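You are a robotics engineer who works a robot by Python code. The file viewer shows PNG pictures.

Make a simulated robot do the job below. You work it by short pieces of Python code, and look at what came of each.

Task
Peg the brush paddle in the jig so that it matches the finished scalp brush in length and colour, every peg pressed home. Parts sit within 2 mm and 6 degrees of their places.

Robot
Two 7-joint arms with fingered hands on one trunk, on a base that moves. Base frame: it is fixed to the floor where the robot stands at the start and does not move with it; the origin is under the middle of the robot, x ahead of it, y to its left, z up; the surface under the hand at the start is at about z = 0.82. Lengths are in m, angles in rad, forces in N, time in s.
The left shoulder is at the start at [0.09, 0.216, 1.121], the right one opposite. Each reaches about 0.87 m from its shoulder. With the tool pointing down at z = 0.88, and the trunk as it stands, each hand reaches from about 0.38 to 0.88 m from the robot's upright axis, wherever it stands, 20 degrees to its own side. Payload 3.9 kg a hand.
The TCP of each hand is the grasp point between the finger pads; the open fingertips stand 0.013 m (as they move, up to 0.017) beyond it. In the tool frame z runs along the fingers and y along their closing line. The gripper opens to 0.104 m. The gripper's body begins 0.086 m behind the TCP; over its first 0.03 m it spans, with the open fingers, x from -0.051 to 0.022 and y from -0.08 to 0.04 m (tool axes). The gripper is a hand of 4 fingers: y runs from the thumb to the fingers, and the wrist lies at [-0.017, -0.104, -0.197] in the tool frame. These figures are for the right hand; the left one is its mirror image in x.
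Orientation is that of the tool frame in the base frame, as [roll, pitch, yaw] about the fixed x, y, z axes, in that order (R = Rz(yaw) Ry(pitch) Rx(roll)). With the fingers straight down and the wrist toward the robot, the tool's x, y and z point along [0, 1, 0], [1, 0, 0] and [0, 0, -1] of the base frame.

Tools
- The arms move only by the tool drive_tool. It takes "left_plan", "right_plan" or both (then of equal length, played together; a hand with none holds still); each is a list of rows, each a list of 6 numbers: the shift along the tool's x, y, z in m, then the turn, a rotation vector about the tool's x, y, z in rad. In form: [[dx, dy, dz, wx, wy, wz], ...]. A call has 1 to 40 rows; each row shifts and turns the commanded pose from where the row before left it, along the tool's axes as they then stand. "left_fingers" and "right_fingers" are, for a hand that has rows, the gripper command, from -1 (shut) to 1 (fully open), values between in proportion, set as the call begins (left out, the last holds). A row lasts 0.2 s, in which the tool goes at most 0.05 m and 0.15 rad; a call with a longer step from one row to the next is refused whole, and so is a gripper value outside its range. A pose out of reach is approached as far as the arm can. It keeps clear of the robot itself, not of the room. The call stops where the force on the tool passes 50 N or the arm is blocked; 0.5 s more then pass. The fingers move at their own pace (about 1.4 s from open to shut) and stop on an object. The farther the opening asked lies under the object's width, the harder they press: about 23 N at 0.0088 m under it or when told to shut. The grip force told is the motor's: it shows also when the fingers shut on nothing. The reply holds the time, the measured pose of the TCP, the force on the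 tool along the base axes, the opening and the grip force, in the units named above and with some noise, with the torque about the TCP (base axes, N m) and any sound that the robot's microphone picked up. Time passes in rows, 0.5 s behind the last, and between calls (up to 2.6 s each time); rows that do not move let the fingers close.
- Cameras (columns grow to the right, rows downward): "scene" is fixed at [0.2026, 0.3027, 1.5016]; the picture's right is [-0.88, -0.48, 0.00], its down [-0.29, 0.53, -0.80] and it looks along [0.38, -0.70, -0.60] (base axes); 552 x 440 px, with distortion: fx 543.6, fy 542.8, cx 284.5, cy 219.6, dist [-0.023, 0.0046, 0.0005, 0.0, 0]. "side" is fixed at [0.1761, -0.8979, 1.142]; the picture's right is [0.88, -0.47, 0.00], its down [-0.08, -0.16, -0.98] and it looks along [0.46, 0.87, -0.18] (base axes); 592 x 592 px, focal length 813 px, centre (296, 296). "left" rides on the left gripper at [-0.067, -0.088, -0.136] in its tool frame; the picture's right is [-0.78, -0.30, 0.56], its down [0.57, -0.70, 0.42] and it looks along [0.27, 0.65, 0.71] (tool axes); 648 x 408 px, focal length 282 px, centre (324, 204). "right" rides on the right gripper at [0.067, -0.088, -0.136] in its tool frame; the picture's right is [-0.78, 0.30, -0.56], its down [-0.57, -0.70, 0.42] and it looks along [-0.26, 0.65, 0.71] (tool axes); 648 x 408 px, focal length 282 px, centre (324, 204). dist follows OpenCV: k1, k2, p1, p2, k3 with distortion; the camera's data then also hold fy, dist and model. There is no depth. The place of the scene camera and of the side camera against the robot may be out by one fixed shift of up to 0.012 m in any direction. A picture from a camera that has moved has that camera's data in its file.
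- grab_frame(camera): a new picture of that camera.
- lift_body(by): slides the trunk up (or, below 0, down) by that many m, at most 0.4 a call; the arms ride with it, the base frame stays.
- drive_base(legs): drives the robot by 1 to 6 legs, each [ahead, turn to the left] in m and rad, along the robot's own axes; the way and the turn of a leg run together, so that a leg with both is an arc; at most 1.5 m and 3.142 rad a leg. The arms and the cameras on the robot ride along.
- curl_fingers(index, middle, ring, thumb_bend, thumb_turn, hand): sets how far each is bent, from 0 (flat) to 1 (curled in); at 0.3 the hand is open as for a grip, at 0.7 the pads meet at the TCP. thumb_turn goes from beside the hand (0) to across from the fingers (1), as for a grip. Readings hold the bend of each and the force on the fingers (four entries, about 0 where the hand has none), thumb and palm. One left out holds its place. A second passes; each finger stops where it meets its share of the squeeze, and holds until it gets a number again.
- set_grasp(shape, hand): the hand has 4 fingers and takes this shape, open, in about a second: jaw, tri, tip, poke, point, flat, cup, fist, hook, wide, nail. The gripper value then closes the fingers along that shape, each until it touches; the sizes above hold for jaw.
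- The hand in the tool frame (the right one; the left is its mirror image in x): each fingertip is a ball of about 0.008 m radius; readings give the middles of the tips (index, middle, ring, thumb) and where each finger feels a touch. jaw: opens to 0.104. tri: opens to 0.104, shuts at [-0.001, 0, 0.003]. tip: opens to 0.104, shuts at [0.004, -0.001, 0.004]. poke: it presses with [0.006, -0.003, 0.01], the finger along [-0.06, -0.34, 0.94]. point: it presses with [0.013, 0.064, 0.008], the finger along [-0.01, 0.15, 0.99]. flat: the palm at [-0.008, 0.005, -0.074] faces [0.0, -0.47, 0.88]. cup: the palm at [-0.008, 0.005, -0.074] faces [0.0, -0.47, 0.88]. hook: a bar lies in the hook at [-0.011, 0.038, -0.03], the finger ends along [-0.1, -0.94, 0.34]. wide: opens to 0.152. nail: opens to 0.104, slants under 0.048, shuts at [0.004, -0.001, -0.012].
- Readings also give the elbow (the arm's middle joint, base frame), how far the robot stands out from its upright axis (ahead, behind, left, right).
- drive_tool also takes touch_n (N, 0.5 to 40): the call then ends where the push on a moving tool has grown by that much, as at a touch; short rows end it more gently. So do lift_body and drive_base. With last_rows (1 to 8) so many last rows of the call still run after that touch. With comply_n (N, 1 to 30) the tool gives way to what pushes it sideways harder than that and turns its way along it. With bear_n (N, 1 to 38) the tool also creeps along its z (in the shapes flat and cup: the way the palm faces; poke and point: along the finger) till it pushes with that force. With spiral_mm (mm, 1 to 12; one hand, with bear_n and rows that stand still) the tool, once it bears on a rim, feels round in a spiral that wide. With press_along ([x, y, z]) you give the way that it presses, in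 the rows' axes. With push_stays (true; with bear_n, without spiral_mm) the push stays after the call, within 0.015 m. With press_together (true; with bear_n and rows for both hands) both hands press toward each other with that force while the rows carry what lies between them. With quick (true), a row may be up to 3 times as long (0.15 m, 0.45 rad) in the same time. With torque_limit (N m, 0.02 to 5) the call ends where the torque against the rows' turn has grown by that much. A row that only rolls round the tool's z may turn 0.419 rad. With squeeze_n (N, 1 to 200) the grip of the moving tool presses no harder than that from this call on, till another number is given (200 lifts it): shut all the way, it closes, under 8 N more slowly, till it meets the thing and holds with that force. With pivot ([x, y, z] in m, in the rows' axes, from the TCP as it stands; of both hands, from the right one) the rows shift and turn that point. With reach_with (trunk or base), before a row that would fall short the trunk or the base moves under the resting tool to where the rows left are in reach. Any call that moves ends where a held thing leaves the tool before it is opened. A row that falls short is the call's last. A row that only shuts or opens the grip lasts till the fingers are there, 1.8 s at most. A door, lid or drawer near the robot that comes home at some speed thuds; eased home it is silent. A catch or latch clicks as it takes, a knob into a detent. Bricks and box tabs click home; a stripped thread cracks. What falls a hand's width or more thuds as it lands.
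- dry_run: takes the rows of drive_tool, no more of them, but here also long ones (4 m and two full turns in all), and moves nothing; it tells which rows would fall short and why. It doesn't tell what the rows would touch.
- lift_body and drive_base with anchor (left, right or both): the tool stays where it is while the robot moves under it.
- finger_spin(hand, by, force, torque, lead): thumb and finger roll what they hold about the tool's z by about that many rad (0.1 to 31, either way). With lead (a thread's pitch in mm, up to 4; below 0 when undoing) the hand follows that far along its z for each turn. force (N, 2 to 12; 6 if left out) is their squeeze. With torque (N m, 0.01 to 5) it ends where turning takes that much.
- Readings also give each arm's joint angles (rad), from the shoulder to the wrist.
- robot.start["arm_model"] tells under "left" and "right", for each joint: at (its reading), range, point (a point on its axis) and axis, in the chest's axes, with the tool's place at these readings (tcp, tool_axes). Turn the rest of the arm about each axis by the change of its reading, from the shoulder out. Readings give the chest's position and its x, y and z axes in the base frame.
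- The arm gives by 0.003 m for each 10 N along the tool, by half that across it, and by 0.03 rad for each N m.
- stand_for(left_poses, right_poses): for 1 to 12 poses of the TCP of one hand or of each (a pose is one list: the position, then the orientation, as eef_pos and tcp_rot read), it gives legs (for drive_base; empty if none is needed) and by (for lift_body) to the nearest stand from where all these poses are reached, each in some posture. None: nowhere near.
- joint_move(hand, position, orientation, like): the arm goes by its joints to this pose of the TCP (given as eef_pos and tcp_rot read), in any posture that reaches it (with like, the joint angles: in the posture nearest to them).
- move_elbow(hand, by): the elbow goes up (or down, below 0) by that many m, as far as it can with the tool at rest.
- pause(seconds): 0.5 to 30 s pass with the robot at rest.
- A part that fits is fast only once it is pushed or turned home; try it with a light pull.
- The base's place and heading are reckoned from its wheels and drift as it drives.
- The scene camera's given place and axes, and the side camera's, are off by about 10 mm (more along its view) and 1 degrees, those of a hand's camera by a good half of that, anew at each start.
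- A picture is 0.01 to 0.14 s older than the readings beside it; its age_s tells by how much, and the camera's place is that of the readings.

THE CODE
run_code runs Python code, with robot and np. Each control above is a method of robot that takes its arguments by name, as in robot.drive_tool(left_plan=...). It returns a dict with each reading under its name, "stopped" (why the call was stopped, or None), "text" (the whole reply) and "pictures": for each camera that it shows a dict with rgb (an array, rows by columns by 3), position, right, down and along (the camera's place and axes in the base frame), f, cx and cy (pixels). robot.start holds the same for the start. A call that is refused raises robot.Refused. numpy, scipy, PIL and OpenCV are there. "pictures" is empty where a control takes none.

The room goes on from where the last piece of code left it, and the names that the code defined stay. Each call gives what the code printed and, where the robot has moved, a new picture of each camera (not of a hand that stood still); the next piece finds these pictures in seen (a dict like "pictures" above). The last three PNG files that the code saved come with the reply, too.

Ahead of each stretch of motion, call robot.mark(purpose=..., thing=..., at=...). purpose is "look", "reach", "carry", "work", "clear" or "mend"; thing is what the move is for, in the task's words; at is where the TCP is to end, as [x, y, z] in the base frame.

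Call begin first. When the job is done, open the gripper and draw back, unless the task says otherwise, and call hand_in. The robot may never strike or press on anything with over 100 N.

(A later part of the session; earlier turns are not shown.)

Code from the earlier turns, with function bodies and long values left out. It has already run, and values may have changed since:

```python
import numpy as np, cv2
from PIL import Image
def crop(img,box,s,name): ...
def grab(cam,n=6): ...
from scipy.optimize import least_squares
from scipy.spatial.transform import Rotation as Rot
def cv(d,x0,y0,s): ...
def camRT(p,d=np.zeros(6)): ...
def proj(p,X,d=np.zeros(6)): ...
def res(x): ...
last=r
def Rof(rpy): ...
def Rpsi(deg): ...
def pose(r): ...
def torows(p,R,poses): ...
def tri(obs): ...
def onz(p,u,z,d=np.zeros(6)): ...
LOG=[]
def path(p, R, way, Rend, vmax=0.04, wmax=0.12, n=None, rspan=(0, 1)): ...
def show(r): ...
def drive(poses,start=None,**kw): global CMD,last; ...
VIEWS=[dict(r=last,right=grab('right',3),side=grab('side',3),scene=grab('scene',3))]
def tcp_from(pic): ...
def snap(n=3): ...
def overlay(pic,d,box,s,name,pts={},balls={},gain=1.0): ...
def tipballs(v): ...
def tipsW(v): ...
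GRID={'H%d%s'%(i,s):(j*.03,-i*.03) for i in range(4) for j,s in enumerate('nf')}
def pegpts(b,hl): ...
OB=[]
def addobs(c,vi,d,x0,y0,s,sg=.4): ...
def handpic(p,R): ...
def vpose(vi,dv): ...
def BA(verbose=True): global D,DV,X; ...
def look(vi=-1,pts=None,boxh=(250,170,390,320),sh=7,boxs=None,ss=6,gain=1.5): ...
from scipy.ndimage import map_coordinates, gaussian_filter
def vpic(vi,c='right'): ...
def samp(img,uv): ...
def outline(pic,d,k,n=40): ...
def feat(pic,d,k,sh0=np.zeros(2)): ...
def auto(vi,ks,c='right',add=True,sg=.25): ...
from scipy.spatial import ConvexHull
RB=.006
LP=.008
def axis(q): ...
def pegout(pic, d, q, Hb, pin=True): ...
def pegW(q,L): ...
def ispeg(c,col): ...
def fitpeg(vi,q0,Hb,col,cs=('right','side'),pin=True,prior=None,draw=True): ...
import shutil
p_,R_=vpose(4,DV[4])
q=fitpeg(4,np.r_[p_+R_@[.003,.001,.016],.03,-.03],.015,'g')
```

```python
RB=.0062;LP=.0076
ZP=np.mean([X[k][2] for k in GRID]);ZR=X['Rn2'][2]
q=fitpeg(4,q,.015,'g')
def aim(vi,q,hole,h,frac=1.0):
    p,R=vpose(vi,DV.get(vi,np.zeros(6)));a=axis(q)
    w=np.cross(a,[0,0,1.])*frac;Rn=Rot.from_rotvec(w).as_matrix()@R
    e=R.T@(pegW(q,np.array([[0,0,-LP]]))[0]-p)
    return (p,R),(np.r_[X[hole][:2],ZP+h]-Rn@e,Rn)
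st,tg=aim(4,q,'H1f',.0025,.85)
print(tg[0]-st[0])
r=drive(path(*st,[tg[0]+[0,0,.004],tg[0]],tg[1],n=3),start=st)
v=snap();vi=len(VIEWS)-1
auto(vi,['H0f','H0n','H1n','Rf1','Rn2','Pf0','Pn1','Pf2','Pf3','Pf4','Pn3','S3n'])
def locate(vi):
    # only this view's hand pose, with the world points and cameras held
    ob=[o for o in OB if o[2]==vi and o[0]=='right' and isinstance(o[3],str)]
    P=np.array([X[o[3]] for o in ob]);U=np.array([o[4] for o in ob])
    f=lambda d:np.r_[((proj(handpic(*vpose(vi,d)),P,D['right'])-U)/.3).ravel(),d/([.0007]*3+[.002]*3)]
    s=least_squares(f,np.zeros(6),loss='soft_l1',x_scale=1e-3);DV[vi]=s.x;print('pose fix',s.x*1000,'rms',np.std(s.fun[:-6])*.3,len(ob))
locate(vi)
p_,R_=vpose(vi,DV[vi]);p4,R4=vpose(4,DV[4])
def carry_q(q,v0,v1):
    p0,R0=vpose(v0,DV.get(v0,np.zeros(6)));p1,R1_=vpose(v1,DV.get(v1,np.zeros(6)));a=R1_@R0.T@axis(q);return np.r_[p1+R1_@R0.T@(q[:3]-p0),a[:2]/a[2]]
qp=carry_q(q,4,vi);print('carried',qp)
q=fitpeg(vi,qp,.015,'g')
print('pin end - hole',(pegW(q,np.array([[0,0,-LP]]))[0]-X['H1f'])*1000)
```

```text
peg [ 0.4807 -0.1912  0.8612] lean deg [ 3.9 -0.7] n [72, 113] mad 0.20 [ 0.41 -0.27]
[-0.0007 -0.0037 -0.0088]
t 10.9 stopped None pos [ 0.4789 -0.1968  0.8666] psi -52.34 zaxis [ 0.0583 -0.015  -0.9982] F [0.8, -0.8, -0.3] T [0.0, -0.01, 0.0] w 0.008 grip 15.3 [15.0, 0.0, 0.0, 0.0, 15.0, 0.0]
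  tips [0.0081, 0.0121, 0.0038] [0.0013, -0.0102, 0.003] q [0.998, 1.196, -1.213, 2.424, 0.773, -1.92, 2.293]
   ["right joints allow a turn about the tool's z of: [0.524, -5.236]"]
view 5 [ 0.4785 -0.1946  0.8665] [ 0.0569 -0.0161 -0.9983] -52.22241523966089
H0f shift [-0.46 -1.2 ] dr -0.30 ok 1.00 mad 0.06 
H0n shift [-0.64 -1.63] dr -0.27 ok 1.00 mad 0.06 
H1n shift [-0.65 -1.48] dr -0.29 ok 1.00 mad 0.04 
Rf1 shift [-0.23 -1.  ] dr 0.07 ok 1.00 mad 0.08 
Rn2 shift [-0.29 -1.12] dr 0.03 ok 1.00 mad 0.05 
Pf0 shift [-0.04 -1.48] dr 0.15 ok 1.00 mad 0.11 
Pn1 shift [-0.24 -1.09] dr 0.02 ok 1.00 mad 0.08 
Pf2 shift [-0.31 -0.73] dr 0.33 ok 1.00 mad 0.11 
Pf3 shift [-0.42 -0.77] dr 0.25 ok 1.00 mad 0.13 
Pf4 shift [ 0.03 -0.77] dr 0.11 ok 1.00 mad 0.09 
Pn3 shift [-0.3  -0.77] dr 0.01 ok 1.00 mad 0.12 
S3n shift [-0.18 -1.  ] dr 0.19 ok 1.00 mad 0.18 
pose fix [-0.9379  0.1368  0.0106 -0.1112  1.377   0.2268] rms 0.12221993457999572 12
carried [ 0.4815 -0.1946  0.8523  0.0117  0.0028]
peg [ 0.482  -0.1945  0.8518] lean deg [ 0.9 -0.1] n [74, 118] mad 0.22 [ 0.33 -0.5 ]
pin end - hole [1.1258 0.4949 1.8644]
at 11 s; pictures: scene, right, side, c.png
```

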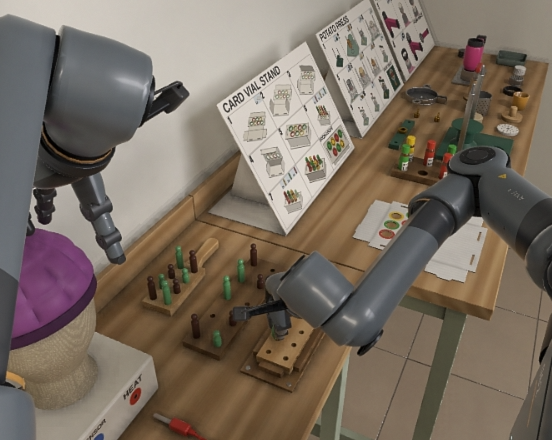

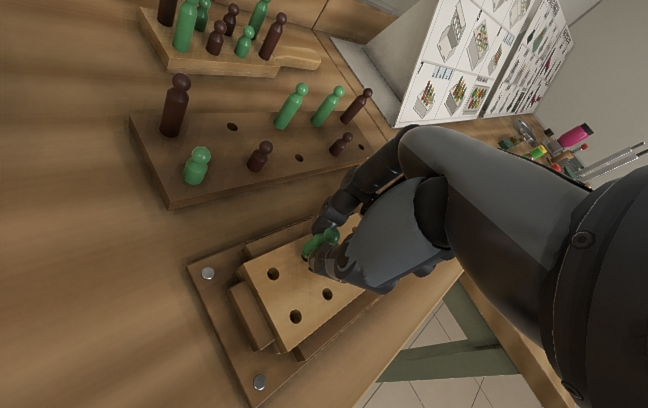

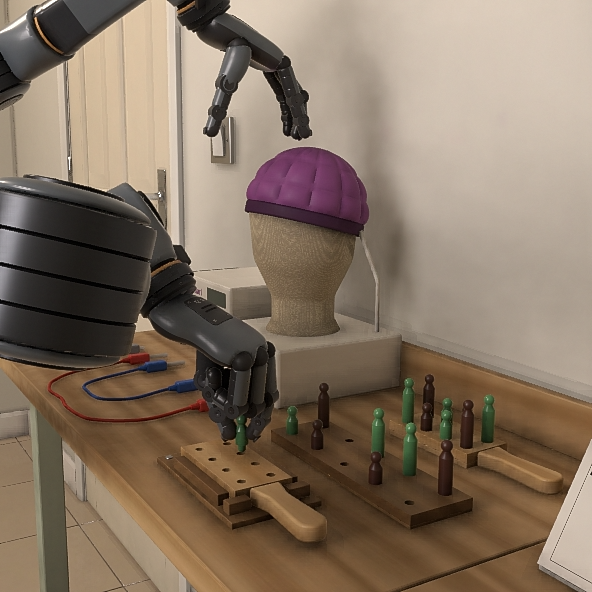

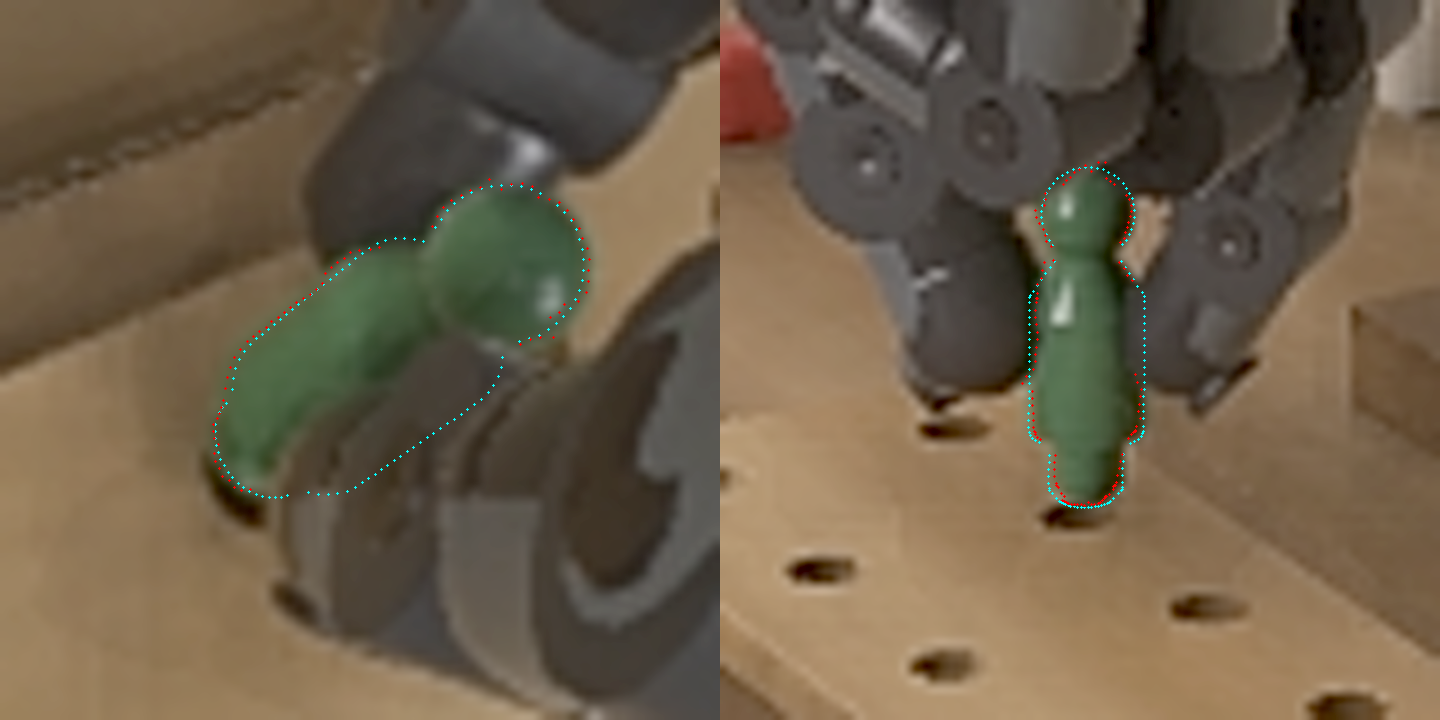

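```python
robot.mark(purpose="work",thing="short green peg",at=[0.478,-0.197,0.856])
st,tg=aim(vi,q,'H1f',.001,0)
ps=[tg]+[(tg[0]-[0,0,h],tg[1]) for h in (.003,.006,.009,.011)]
r=drive(ps,start=st,touch_n=6)
print(r['right_touch'])
KS=['H0f','H0n','H1n','Rf1','Rn2','Pf0','Pn1','Pf2','Pf3','Pf4','Pn3','S3n']
def check(q,hole,Hb,col,ks,pin=True):
    v0=len(VIEWS)-1;snap();vi=len(VIEWS)-1
    import io,contextlib
    with contextlib.redirect_stdout(io.StringIO()):auto(vi,ks)
    locate(vi);qp=carry_q(q,v0,vi);print('carried',qp)
    q=fitpeg(vi,qp,Hb,col,pin=pin)
    print('pin end - hole',(pegW(q,np.array([[0,0,-LP]]))[0]-X[hole])*1000,'shoulder',(q[:3]-X[hole])*1000)
    return vi,q
vi,q=check(q,'H1f',.015,'g',KS,pin=False)
```

```text
t 12.3 stopped stopped in row 4 (right hand): the force on the tool changed by as much as was asked; the commanded pose now lies on the row's line, as far along as the tool got pos [ 0.4782 -0.1969  0.8648] psi -52.30 zaxis [ 0.0619 -0.0147 -0.998 ] F [-0.9, 0.4, 0.5] T [0.03, 0.01, -0.02] w 0.0079 grip 14.5 [14.6, 0.0, 0.1, 0.1, 15.4, 0.0]
  tips [0.0081, 0.0121, 0.0038] [0.0013, -0.0102, 0.003] q [0.99, 1.199, -1.216, 2.428, 0.757, -1.913, 2.295]
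   ["right joints allow a turn about the tool's z of: [0.698, -5.236]", "stopped in row 4 (right hand): the force on the tool changed by as much as was asked; the commanded pose now lies on the row's line, as far along as the tool got"]
[[0.0058, 0.0075, 0.0043], None, None, [0.0019, -0.0052, 0.0029]]
view 6 [ 0.4766 -0.1959  0.865 ] [ 0.0623 -0.0138 -0.998 ] -52.071560058497205
pose fix [-1.4704 -0.494  -0.0557  1.3407  1.4672  1.4776] rms 0.16377859317634325 12
carried [ 0.4808 -0.1952  0.85    0.0128 -0.0032]
peg [ 0.4803 -0.1953  0.8496] lean deg [ 2.8 -0.9] n [66, 72] mad 0.28 [ 0.34 -0.17]
pin end - hole [-0.7412 -0.1355 -0.3757] shoulder [-0.3703 -0.2607  7.2142]
at 12 s; pictures: scene, side, c.png
```

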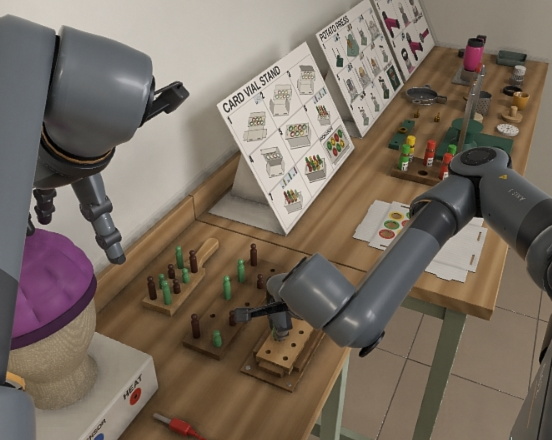

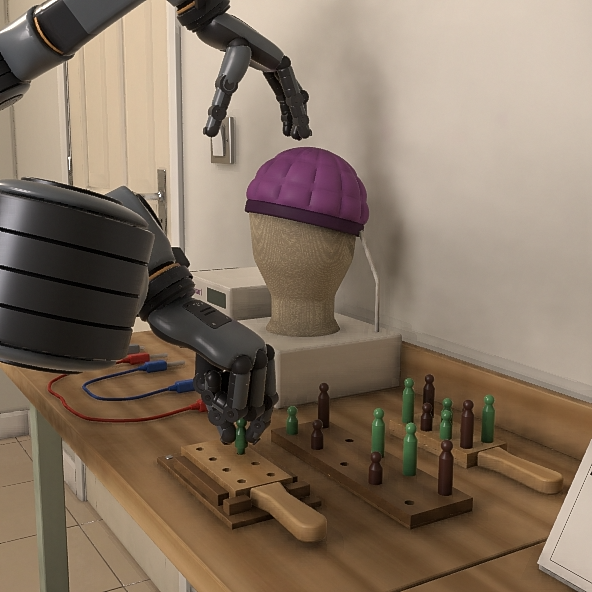

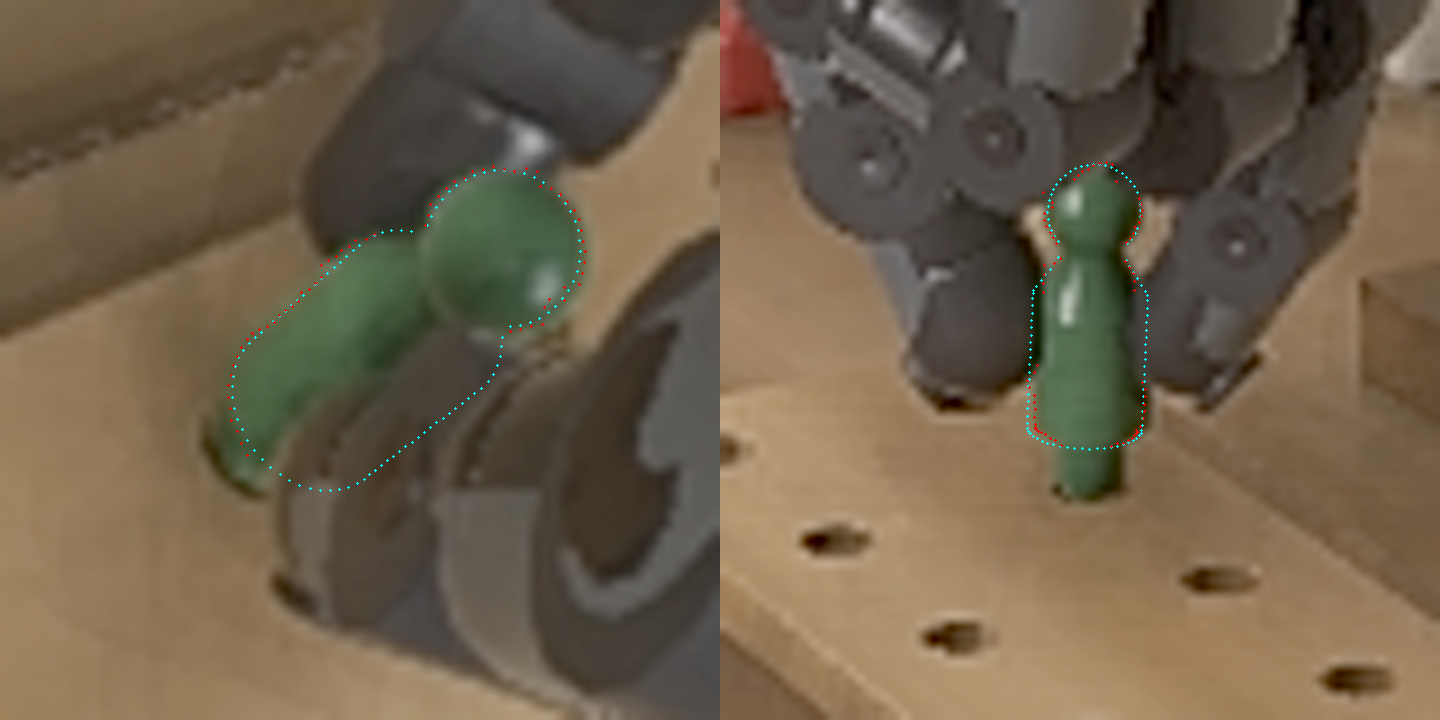

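```python
st=vpose(vi,DV[vi])
dn=(st[1].T@np.array([0,0,-1.])).tolist()
r=drive([st]*5,start=st,bear_n=14,press_along=dn)
print(r['right_touch'],r.get('right_mean force'))
vi,q=check(q,'H1f',.015,'g',KS,pin=False)
```

```text
t 13.7 stopped None pos [ 0.478  -0.1973  0.8578] psi -52.09 zaxis [ 0.0673 -0.0115 -0.9977] F [-1.9, 0.0, 7.4] T [0.03, 0.0, 0.01] w 0.0081 grip 14.5 [15.0, 0.0, 0.1, 0.0, 17.5, 0.1]
  tips [0.0082, 0.011, 0.0038] [0.0006, -0.0097, 0.0022] q [0.977, 1.194, -1.23, 2.419, 0.73, -1.902, 2.3]
   ["right joints allow a turn about the tool's z of: [0.524, -5.236]"]
[[0.0065, 0.0067, 0.0038], None, None, [0.0014, -0.0048, 0.0034]] [-2.27, 0.05, 7.32]
view 7 [ 0.4787 -0.1946  0.8565] [ 0.0676 -0.0126 -0.9976] -52.17240121030259
pose fix [-1.119   0.0274  0.2119 -0.0257 -0.4088 -1.457 ] rms 0.21306339530892315 12
carried [ 0.4806 -0.1951  0.8429  0.0416 -0.018 ]
peg [ 0.481  -0.1959  0.8431] lean deg [1.9 0.3] n [61, 72] mad 0.15 [ 0.43 -0.61]
pin end - hole [-0.0109 -0.977  -6.9056] shoulder [ 0.245  -0.9391  0.69  ]
at 14 s; pictures: scene, right, side, c.png
```

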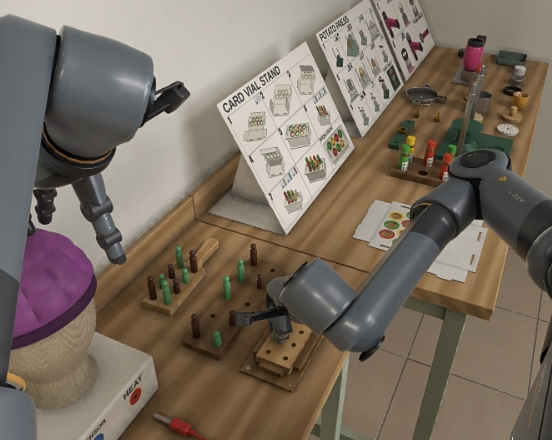

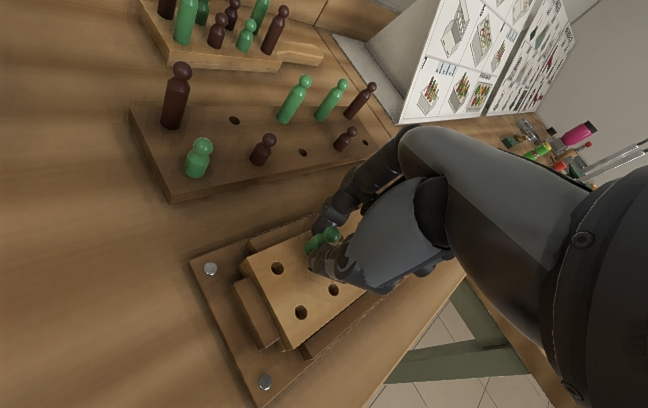

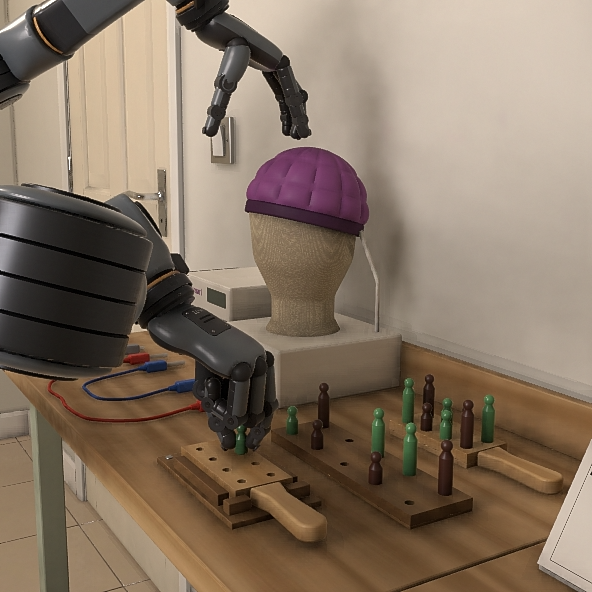

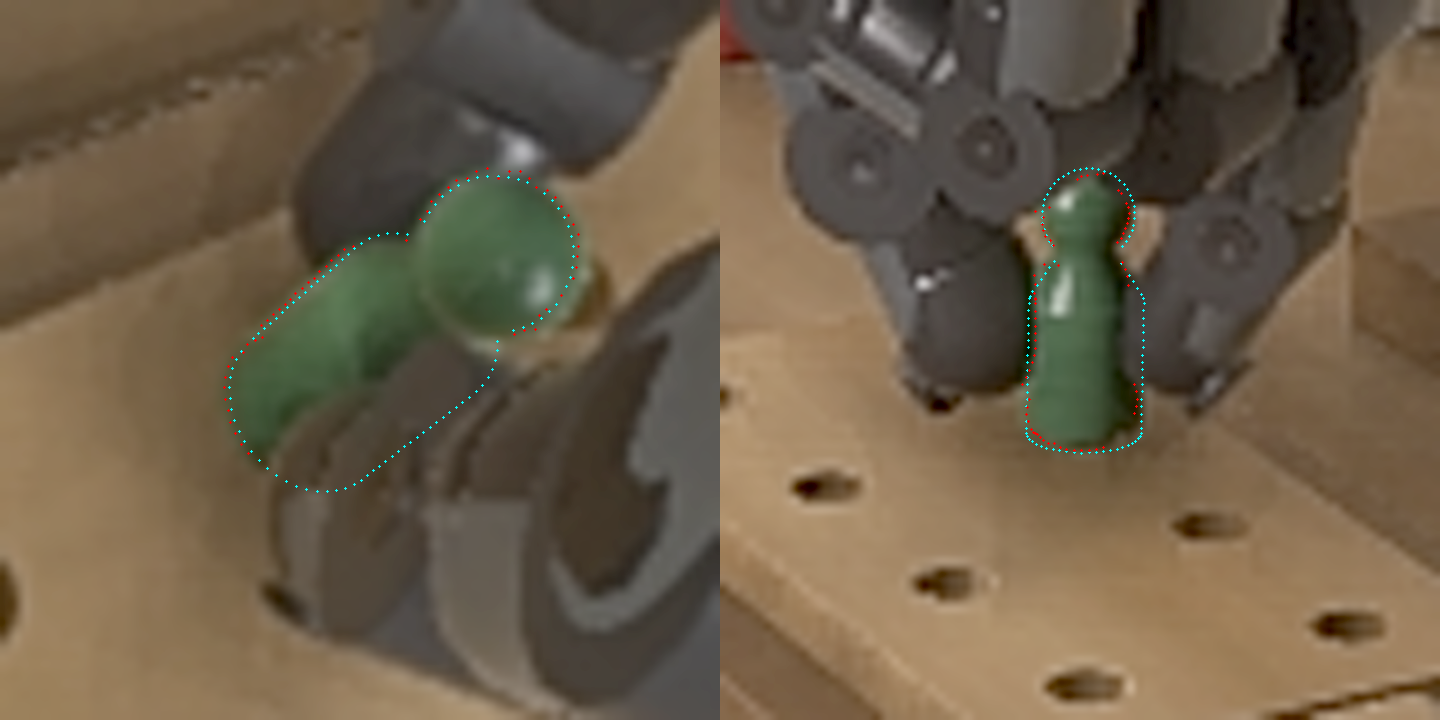

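```python
st=vpose(vi,DV[vi])
dn=(st[1].T@np.array([0,0,-1.])).tolist()
r=drive([st]*6,start=st,bear_n=20,press_along=dn)
print(r['right_touch'],r.get('right_mean force'))
vi,q=check(q,'H1f',.015,'g',KS,pin=False)
```

```text
t 15.1 stopped None pos [ 0.4794 -0.1964  0.855 ] psi -52.30 zaxis [ 0.0773 -0.0116 -0.9969] F [-2.8, 1.6, 20.8] T [0.13, -0.01, -0.09] w 0.0091 grip 15.2 [15.4, 0.0, 0.1, 0.0, 24.4, 0.0]
  tips [0.0079, 0.0127, 0.0037] [-0.0012, -0.0091, 0.0017] q [0.969, 1.189, -1.237, 2.414, 0.71, -1.897, 2.306]
   ["right joints allow a turn about the tool's z of: [0.524, -5.236]", 'heard: snap']
[[0.0053, 0.0067, 0.0035], None, None, [0.0012, -0.0078, 0.0053]] [-2.77, 0.56, 16.25]
view 8 [ 0.477  -0.1948  0.8551] [ 0.0771 -0.0113 -0.997 ] -52.36373503434015
pose fix [-2.0297  0.2296  0.2722  1.0678  0.4928  0.0247] rms 0.21765484322259948 12
carried [ 0.4816 -0.1948  0.8404  0.0246  0.0037]
peg [ 0.4806 -0.1952  0.8421] lean deg [2.4 1.3] n [58, 59] mad 0.16 [ 0.35 -0.4 ]
pin end - hole [-0.3867 -0.411  -7.8359] shoulder [-0.0665 -0.2381 -0.2446]
at 15 s; pictures: scene, side, c.png
```

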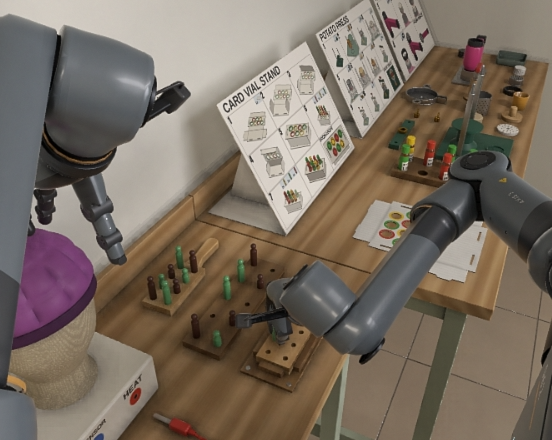

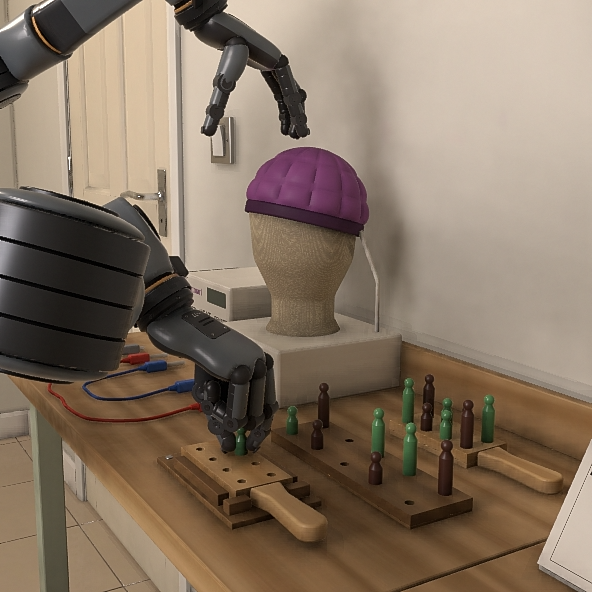

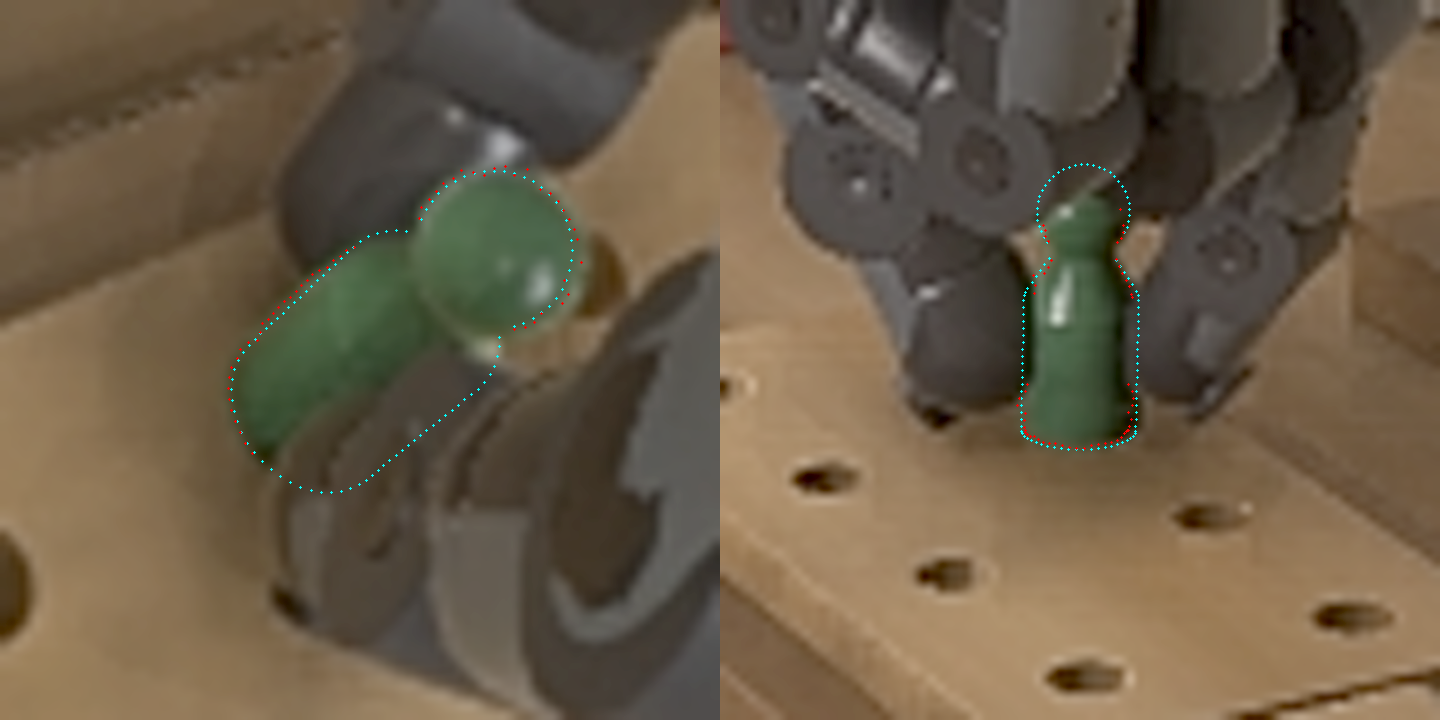

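```python
robot.mark(purpose="clear",thing="short green peg",at=[0.478,-0.197,0.935])
st=pose(last)
r=drive([st],start=st,right_fingers=-0.56)
last=robot.lift_body(by=0.08);LOG.append(last);show(last)
v=snap();vi=len(VIEWS)-1
auto(vi,['H0f','H0n','H1n','Rf1','Rn2','Pf0','Pn1','Pf2','Pf3','Pf4','Pn3','S3n']);locate(vi)
q=fitpeg(vi,np.r_[X['H1f'],0,0],.015,'g',pin=False);print((q[:3]-X['H1f'])*1000)
```

```text
t 17.9 stopped None pos [ 0.4788 -0.1966  0.8556] psi -52.24 zaxis [ 0.077  -0.0079 -0.997 ] F [-0.7, 0.3, -0.3] T [-0.02, -0.01, 0.01] w 0.0244 grip 0.0 [0.0, 0.1, 0.0, 0.0, 0.0, 0.0]
  tips [0.0085, 0.0182, 0.0032] [0.0001, -0.0196, 0.0025] q [0.97, 1.189, -1.23, 2.421, 0.714, -1.906, 2.307]
   ["right joints allow a turn about the tool's z of: [0.524, -5.236]"]
t 19.5 stopped None pos [ 0.479  -0.1965  0.9358] psi -52.24 zaxis [ 0.077  -0.0079 -0.997 ] F [0.2, 0.3, -1.1] T [0.0, -0.01, 0.0] w 0.0248 grip 0.2 [0.1, 0.1, 0.0, 0.0, 0.0, 0.0]
  tips [0.0081, 0.0195, 0.0039] [0.0001, -0.0196, 0.0025] q [0.972, 1.189, -1.232, 2.421, 0.717, -1.904, 2.307]
view 9 [ 0.4796 -0.196   0.9348] [ 0.077  -0.0103 -0.997 ] -52.34344570830054
H0f shift [-0.04 -1.69] dr -0.30 ok 1.00 mad 0.07 
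H0n shift [-0.01 -1.9 ] dr -0.37 ok 1.00 mad 0.08 
H1n shift [-0.15 -1.76] dr -0.39 ok 1.00 mad 0.08 
Rf1 shift [-0.2  -0.91] dr 0.03 ok 1.00 mad 0.09 
Rn2 shift [-0.02 -1.07] dr -0.06 ok 1.00 mad 0.06 
Pf0 shift [ 0.09 -1.49] dr 0.13 ok 0.97 mad 0.08 
Pn1 shift [ 0.19 -1.12] dr 0.03 ok 0.97 mad 0.17 
Pf2 shift [ 0.33 -1.14] dr 0.25 ok 1.00 mad 0.17 
Pf3 shift [-0.32 -0.69] dr 0.13 ok 1.00 mad 0.10 
Pf4 shift [-0.02 -0.98] dr -0.01 ok 1.00 mad 0.10 
Pn3 shift [-0.08 -0.94] dr -0.01 ok 1.00 mad 0.10 
S3n shift [-0.34 -1.52] dr -0.07 ok 1.00 mad 0.16 
pose fix [-1.1244  0.4558 -0.1519  0.1898  0.7867 -0.5929] rms 0.1990461316286776 12
peg [ 0.4809 -0.1953  0.8426] lean deg [-0.6  0.5] n [80, 112] mad 0.25 [ 0.25 -0.1 ]
[ 0.1942 -0.2774  0.2139]
at 19 s; pictures: scene, right, left, side, c.png
```

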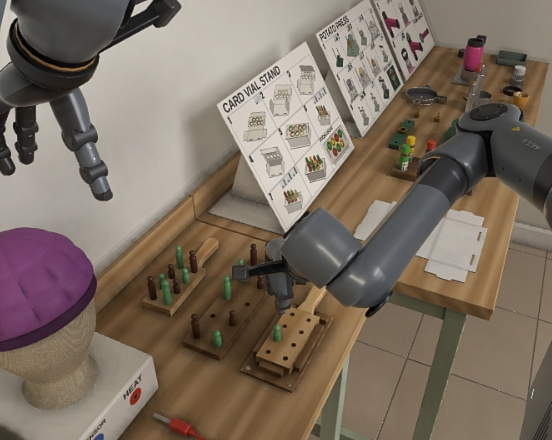

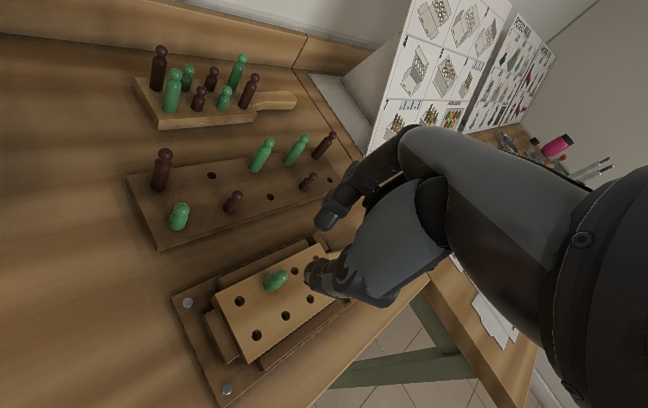

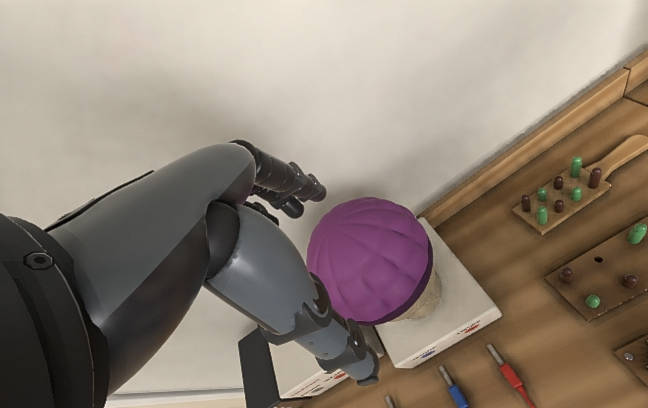

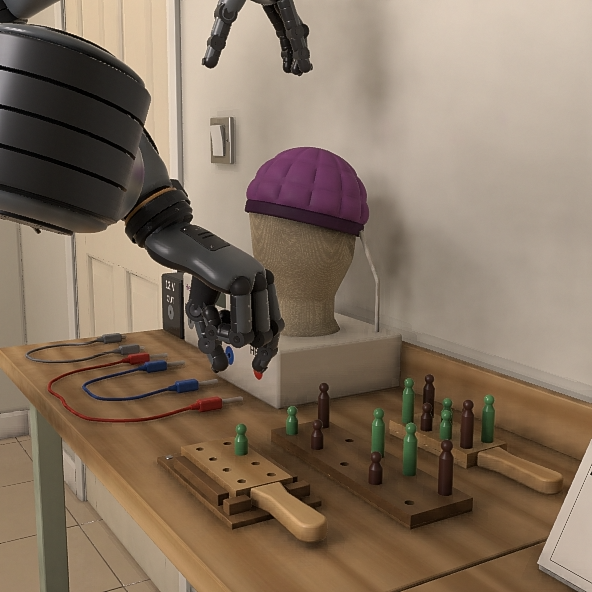

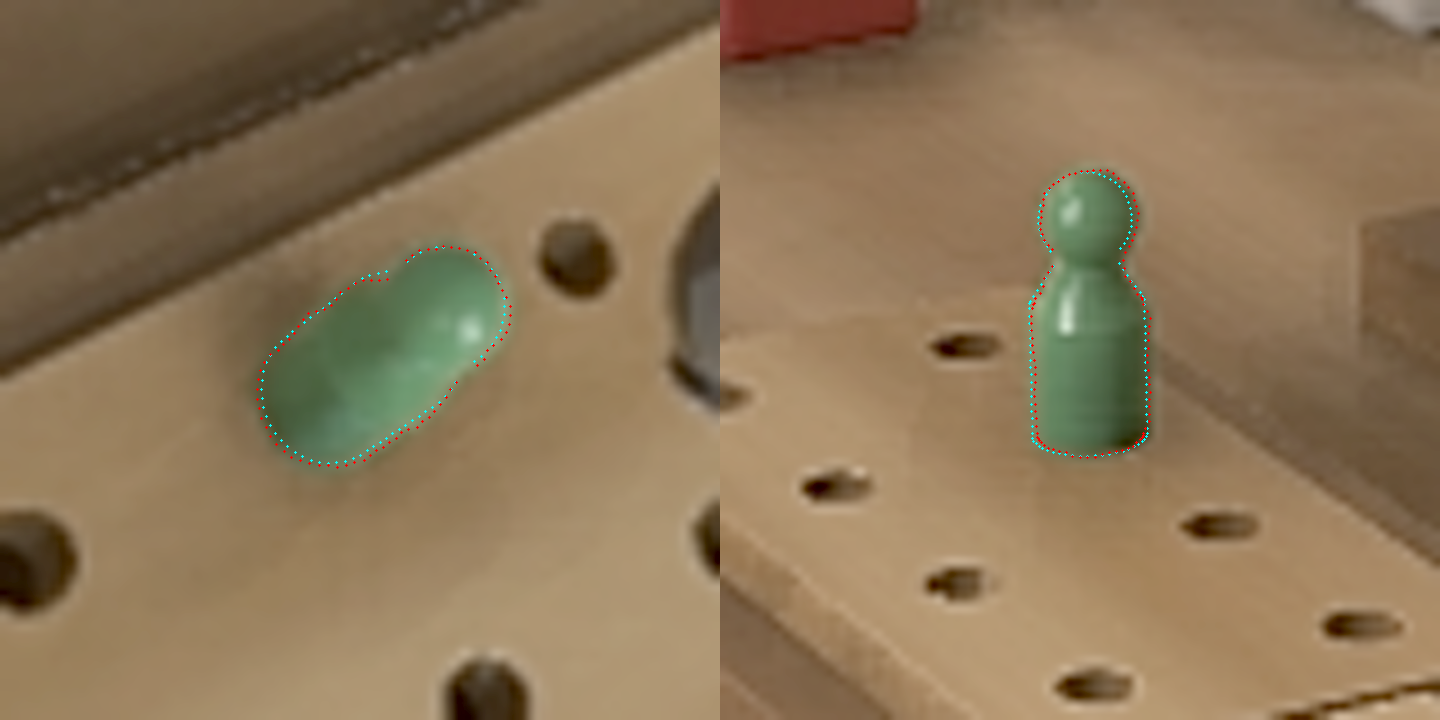

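```python
import io,contextlib
def quiet(f,*a,**k):
    with contextlib.redirect_stdout(io.StringIO()):return f(*a,**k)
PEGS={k:(X[k][:2].copy(),ZR,.035 if k[1]=='f' else .015) for k in ['Pf0','Pf2','Pf3','Pf4','Pn0','Pn1','Pn3']}
PEGS['H1f']=(X['H1f'][:2],ZP,.015)
for k in X:
    if k[0]=='S':PEGS[k]=(X[k][:2],ZR+.003,.035 if k[1] in '03' else .015)
def handballs(opn):
    d=0 if opn else .008
    ch=[[(.008,.0195-d,.004,.0078),(.009,.029-d,-.007,.009),(.011,.041-d*.7,-.029,.01),(.012,.035,-.075,.011)],
        [(-.001,-.021+d,.0026,.008),(-.001,-.03+d,-.014,.010),(-.001,-.036+d*.5,-.047,.012)],
        [(-.011,-.003,-.0456,.008),(-.011,.008,-.028,.009),(-.011,.037,-.026,.009),(-.011,.035,-.075,.01)],
        [(-.03,-.007,-.0536,.008),(-.032,-.003,-.034,.009),(-.034,.026,-.027,.009),(-.035,.03,-.07,.01)]]
    return np.concatenate([np.linspace(a,b,8) for c in ch for a,b in zip(c,c[1:])])
def clearance(st,ps,opn=True,held=None,skip=()):
    B=handballs(opn)
    if held is not None:B=np.r_[B,[(.004,0,z,.0062) for z in np.linspace(-.005,held-.004,10)]]
    best=(1,None,None);allp=[st]+ps
    for i,((p0,R0),(p1,R1_)) in enumerate(zip(allp,allp[1:])):
        for u in (.25,.5,.75,1):
            W=(p0+B[:,:3]@R0.T)*(1-u)+(p1+B[:,:3]@R1_.T)*u
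            for k,(xy,z0,Hb) in PEGS.items():
                if k in skip:continue
                dxy=np.linalg.norm(W[:,:2]-xy,axis=1)
                d=np.minimum(np.hypot(dxy,np.maximum(W[:,2]-z0-Hb,0))-.0062,np.hypot(dxy,W[:,2]-z0-Hb-.0095)-.005)-B[:,3]
                if d.min()<best[0]:best=(round(float(d.min()),4),k,i)
    return best
AX=np.array([.01,.045,-1.]);AX/=np.linalg.norm(AX)
def Rgrip(psi,ax=None):
    R=Rpsi(psi);a=R@(AX if ax is None else ax);return Rot.from_rotvec(np.cross(a,[0,0,1.])).as_matrix()@R
PIN=np.array([.004,.0003,.0033])
def grippose(k,psi,dz=0):
    R=Rgrip(psi);hb=.012 if k[1]=='n' else .030
    return np.r_[X[k][:2],ZR+hb+dz]-R@PIN,R
def now():
    vi=len(VIEWS)-1
    return vpose(vi,DV[vi]) if VIEWS[vi]['r'] is last and vi in DV else pose(last)
def see(extra=()):
    snap();vi=len(VIEWS)-1;pic=vpic(vi);ks=[]
    p,R=pose(last);B=handballs(True);t=camRT(pic,D['right'])[1]
    occ=[np.r_[p+R@b[:3],b[3]+.002] for b in B]+[np.r_[p+R@np.array(b[:3]),b[3]] for b in [(0,-.03,-.07,.025),(0,-.02,-.1,.035),(0,0,-.09,.035),(.004,0,.01,.008),(.004,0,.025,.008),(.004,0,-.01,.007)]]
    for k in [k for k in X if (k in PEGS and k[0]!='H') or (k[0] in 'HR' and k not in PEGS)]:
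        o=np.array(occ+[np.r_[xy,z0+h,.0062] for j,(xy,z0,Hb) in PEGS.items() if j!=k for h in np.arange(0,Hb+.011,.005)])
        w=X[k]-t;L=np.linalg.norm(w);w/=L;s=(o[:,:3]-t)@w;dd=np.linalg.norm(o[:,:3]-t-np.outer(s,w),axis=1)
        if not ((s<L)&(dd<o[:,3]+.004)).any():ks.append(k)
    quiet(auto,vi,ks);locate(vi);return vi
st=now();tg=grippose('Pn1',-52,.008)
ps=path(*st,[np.r_[tg[0][:2],.94],np.r_[tg[0][:2],.91],tg[0]],tg[1],n=8,rspan=(0,.7))
print(clearance(st,ps))
robot.mark(purpose="reach",thing="short brown peg",at=grippose('Pn1',-52)[0].tolist())
r=drive(ps,start=st)
vi=see();print('off',(now()[0]-tg[0])*1000)
look()
```

```text
(0.0063, 'Pn1', 7)
t 21.5 stopped None pos [ 0.5628 -0.1991  0.8554] psi -52.32 zaxis [ 0.0332 -0.0332 -0.9989] F [0.7, 0.0, -0.5] T [-0.02, 0.01, -0.02] w 0.0248 grip 0.0 [0.0, 0.0, 0.0, 0.0, 0.0, 0.0]
  tips [0.0081, 0.0195, 0.0039] [0.0001, -0.0196, 0.0025] q [0.979, 0.979, -1.339, 1.984, 0.62, -1.716, 2.18]
   ["right joints allow a turn about the tool's z of: [0.873, -1.745]"]
view 10 [ 0.5618 -0.1977  0.8558] [ 0.0351 -0.033  -0.9988] -52.389254501768995
pose fix [-0.5948  0.3677  0.252  -0.1217  1.504  -3.2012] rms 0.20788894068438785 10
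off [ 0.0555 -1.3716 -0.8826]
boxes (250, 170, 390, 320) 7 (235, 358, 395, 508) 6
at 22 s; pictures: scene, right, side, a.png, b.png
```

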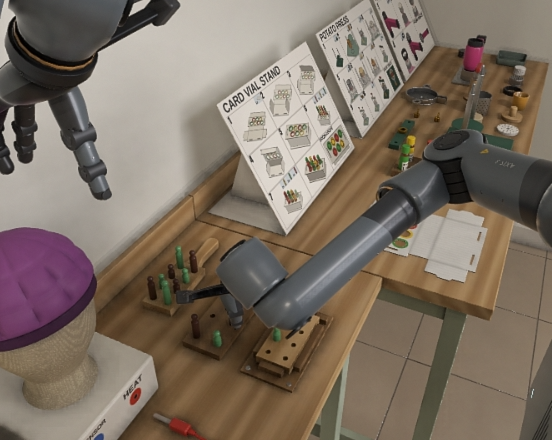

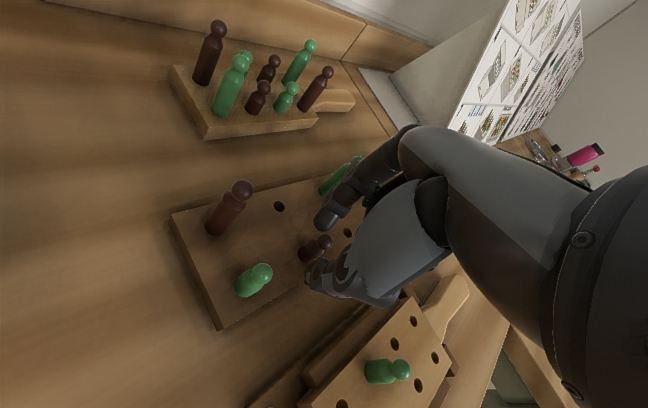

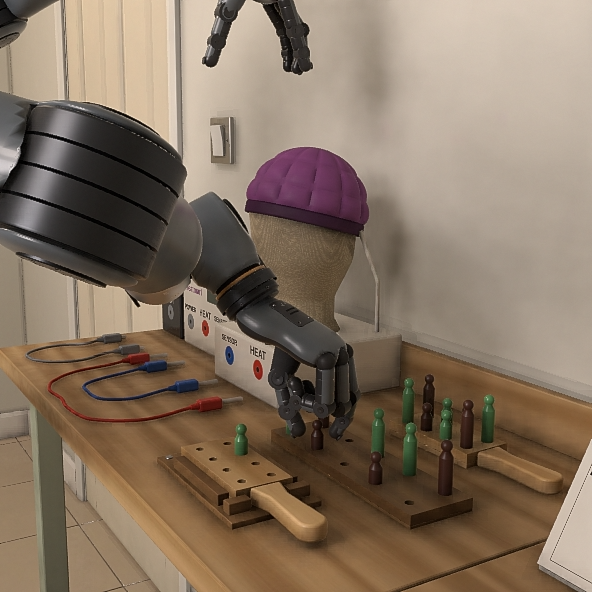

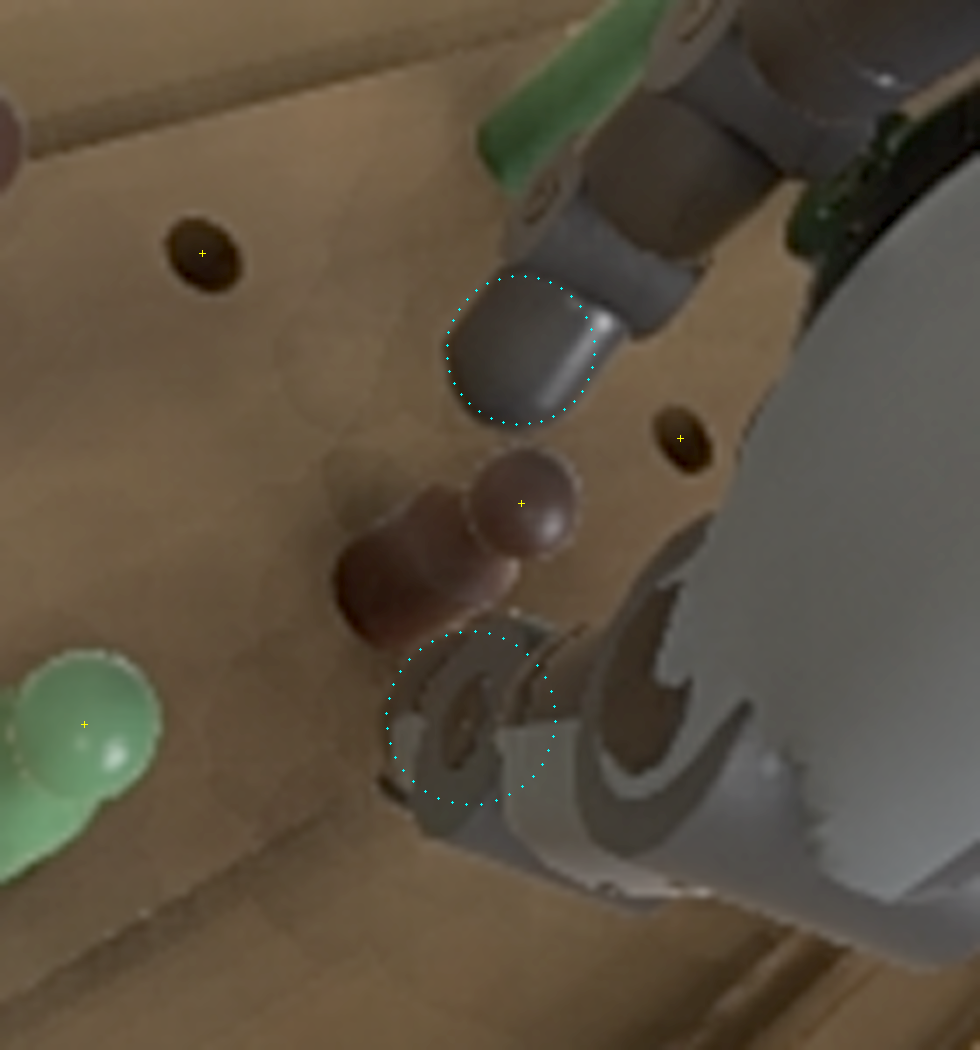

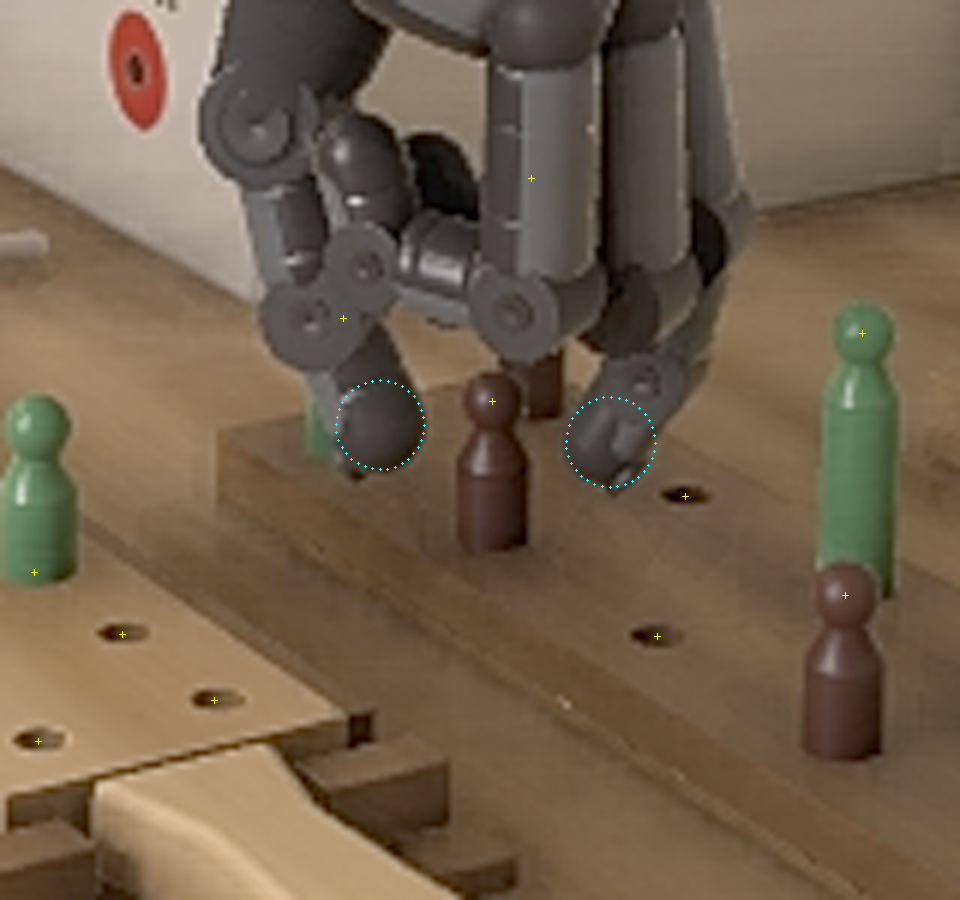

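```python
def pinch(k,psi):
    st=now();tg=grippose(k,psi)
    drive(path(*st,[tg[0]+[0,0,.003],tg[0]],tg[1],n=2),start=st)
    see();st=now();e=st[1].T@(st[0]-tg[0]);print('off in tool mm',e*1000)
    if abs(e[0])>.0015 or abs(e[1])>.002 or abs(e[2])>.002:
        print('NOT CLOSED');return False
    r=drive([st],start=st,right_fingers=-1,squeeze_n=15);print(r.get('right_touch'))
    return True
ok=pinch('Pn1',-52)
vi=see()
q=fitpeg(vi,np.r_[X['Pn1'][:2],ZR,0,0],.015,'b',pin=False)
p_,R_=now();print('tool',R_.T@(q[:3]-p_),R_.T@axis(q))
```

```text
t 22.3 stopped None pos [ 0.5615 -0.1987  0.8492] psi -51.94 zaxis [ 0.0404 -0.0288 -0.9988] F [0.7, -0.8, 0.6] T [-0.01, 0.0, -0.03] w 0.0248 grip 0.1 [0.0, 0.1, 0.1, 0.0, 0.0, 0.0]
  tips [0.0081, 0.0195, 0.0039] [0.0001, -0.0196, 0.0025] q [0.965, 0.979, -1.347, 1.984, 0.597, -1.698, 2.183]
   ["right joints allow a turn about the tool's z of: [0.873, -1.745]"]
view 11 [ 0.5623 -0.1975  0.8504] [ 0.0401 -0.0284 -0.9988] -51.84816060802045
pose fix [-0.3402  0.2031 -0.029  -0.8661  2.6678 -1.2501] rms 1.2452599120988879 11
off in tool mm [-1.4724  0.3152 -0.6392]
t 23.6 stopped None pos [ 0.5618 -0.1988  0.8493] psi -51.94 zaxis [ 0.0411 -0.0282 -0.9988] F [1.2, -0.5, -0.6] T [0.02, -0.01, -0.01] w 0.0098 grip 15.0 [11.0, 0.0, 0.0, 0.0, 9.7, 0.0]
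  tips [0.0087, 0.009, 0.0042] [-0.0014, -0.0132, 0.0024] q [0.967, 0.979, -1.347, 1.984, 0.597, -1.698, 2.185]
   ["right joints allow a turn about the tool's z of: [0.873, -1.745]"]
[[0.0059, 0.0038, 0.0041], None, None, [0.0004, -0.0064, 0.0019]]
view 12 [ 0.5626 -0.1975  0.8505] [ 0.0406 -0.028  -0.9988] -51.878304622854415
pose fix [-0.2777  0.2467 -0.131  -0.749   1.9001 -1.2638] rms 1.2655089218630329 11
peg [ 0.5646 -0.1951  0.8338] lean deg [-3.6  4.2] n [70, 81] mad 0.20 [0.27 0.02]
tool [ 0.0044 -0.0015  0.0154] [ 0.0081 -0.0494 -0.9987]
at 24 s; pictures: scene, right, side, c.png
```

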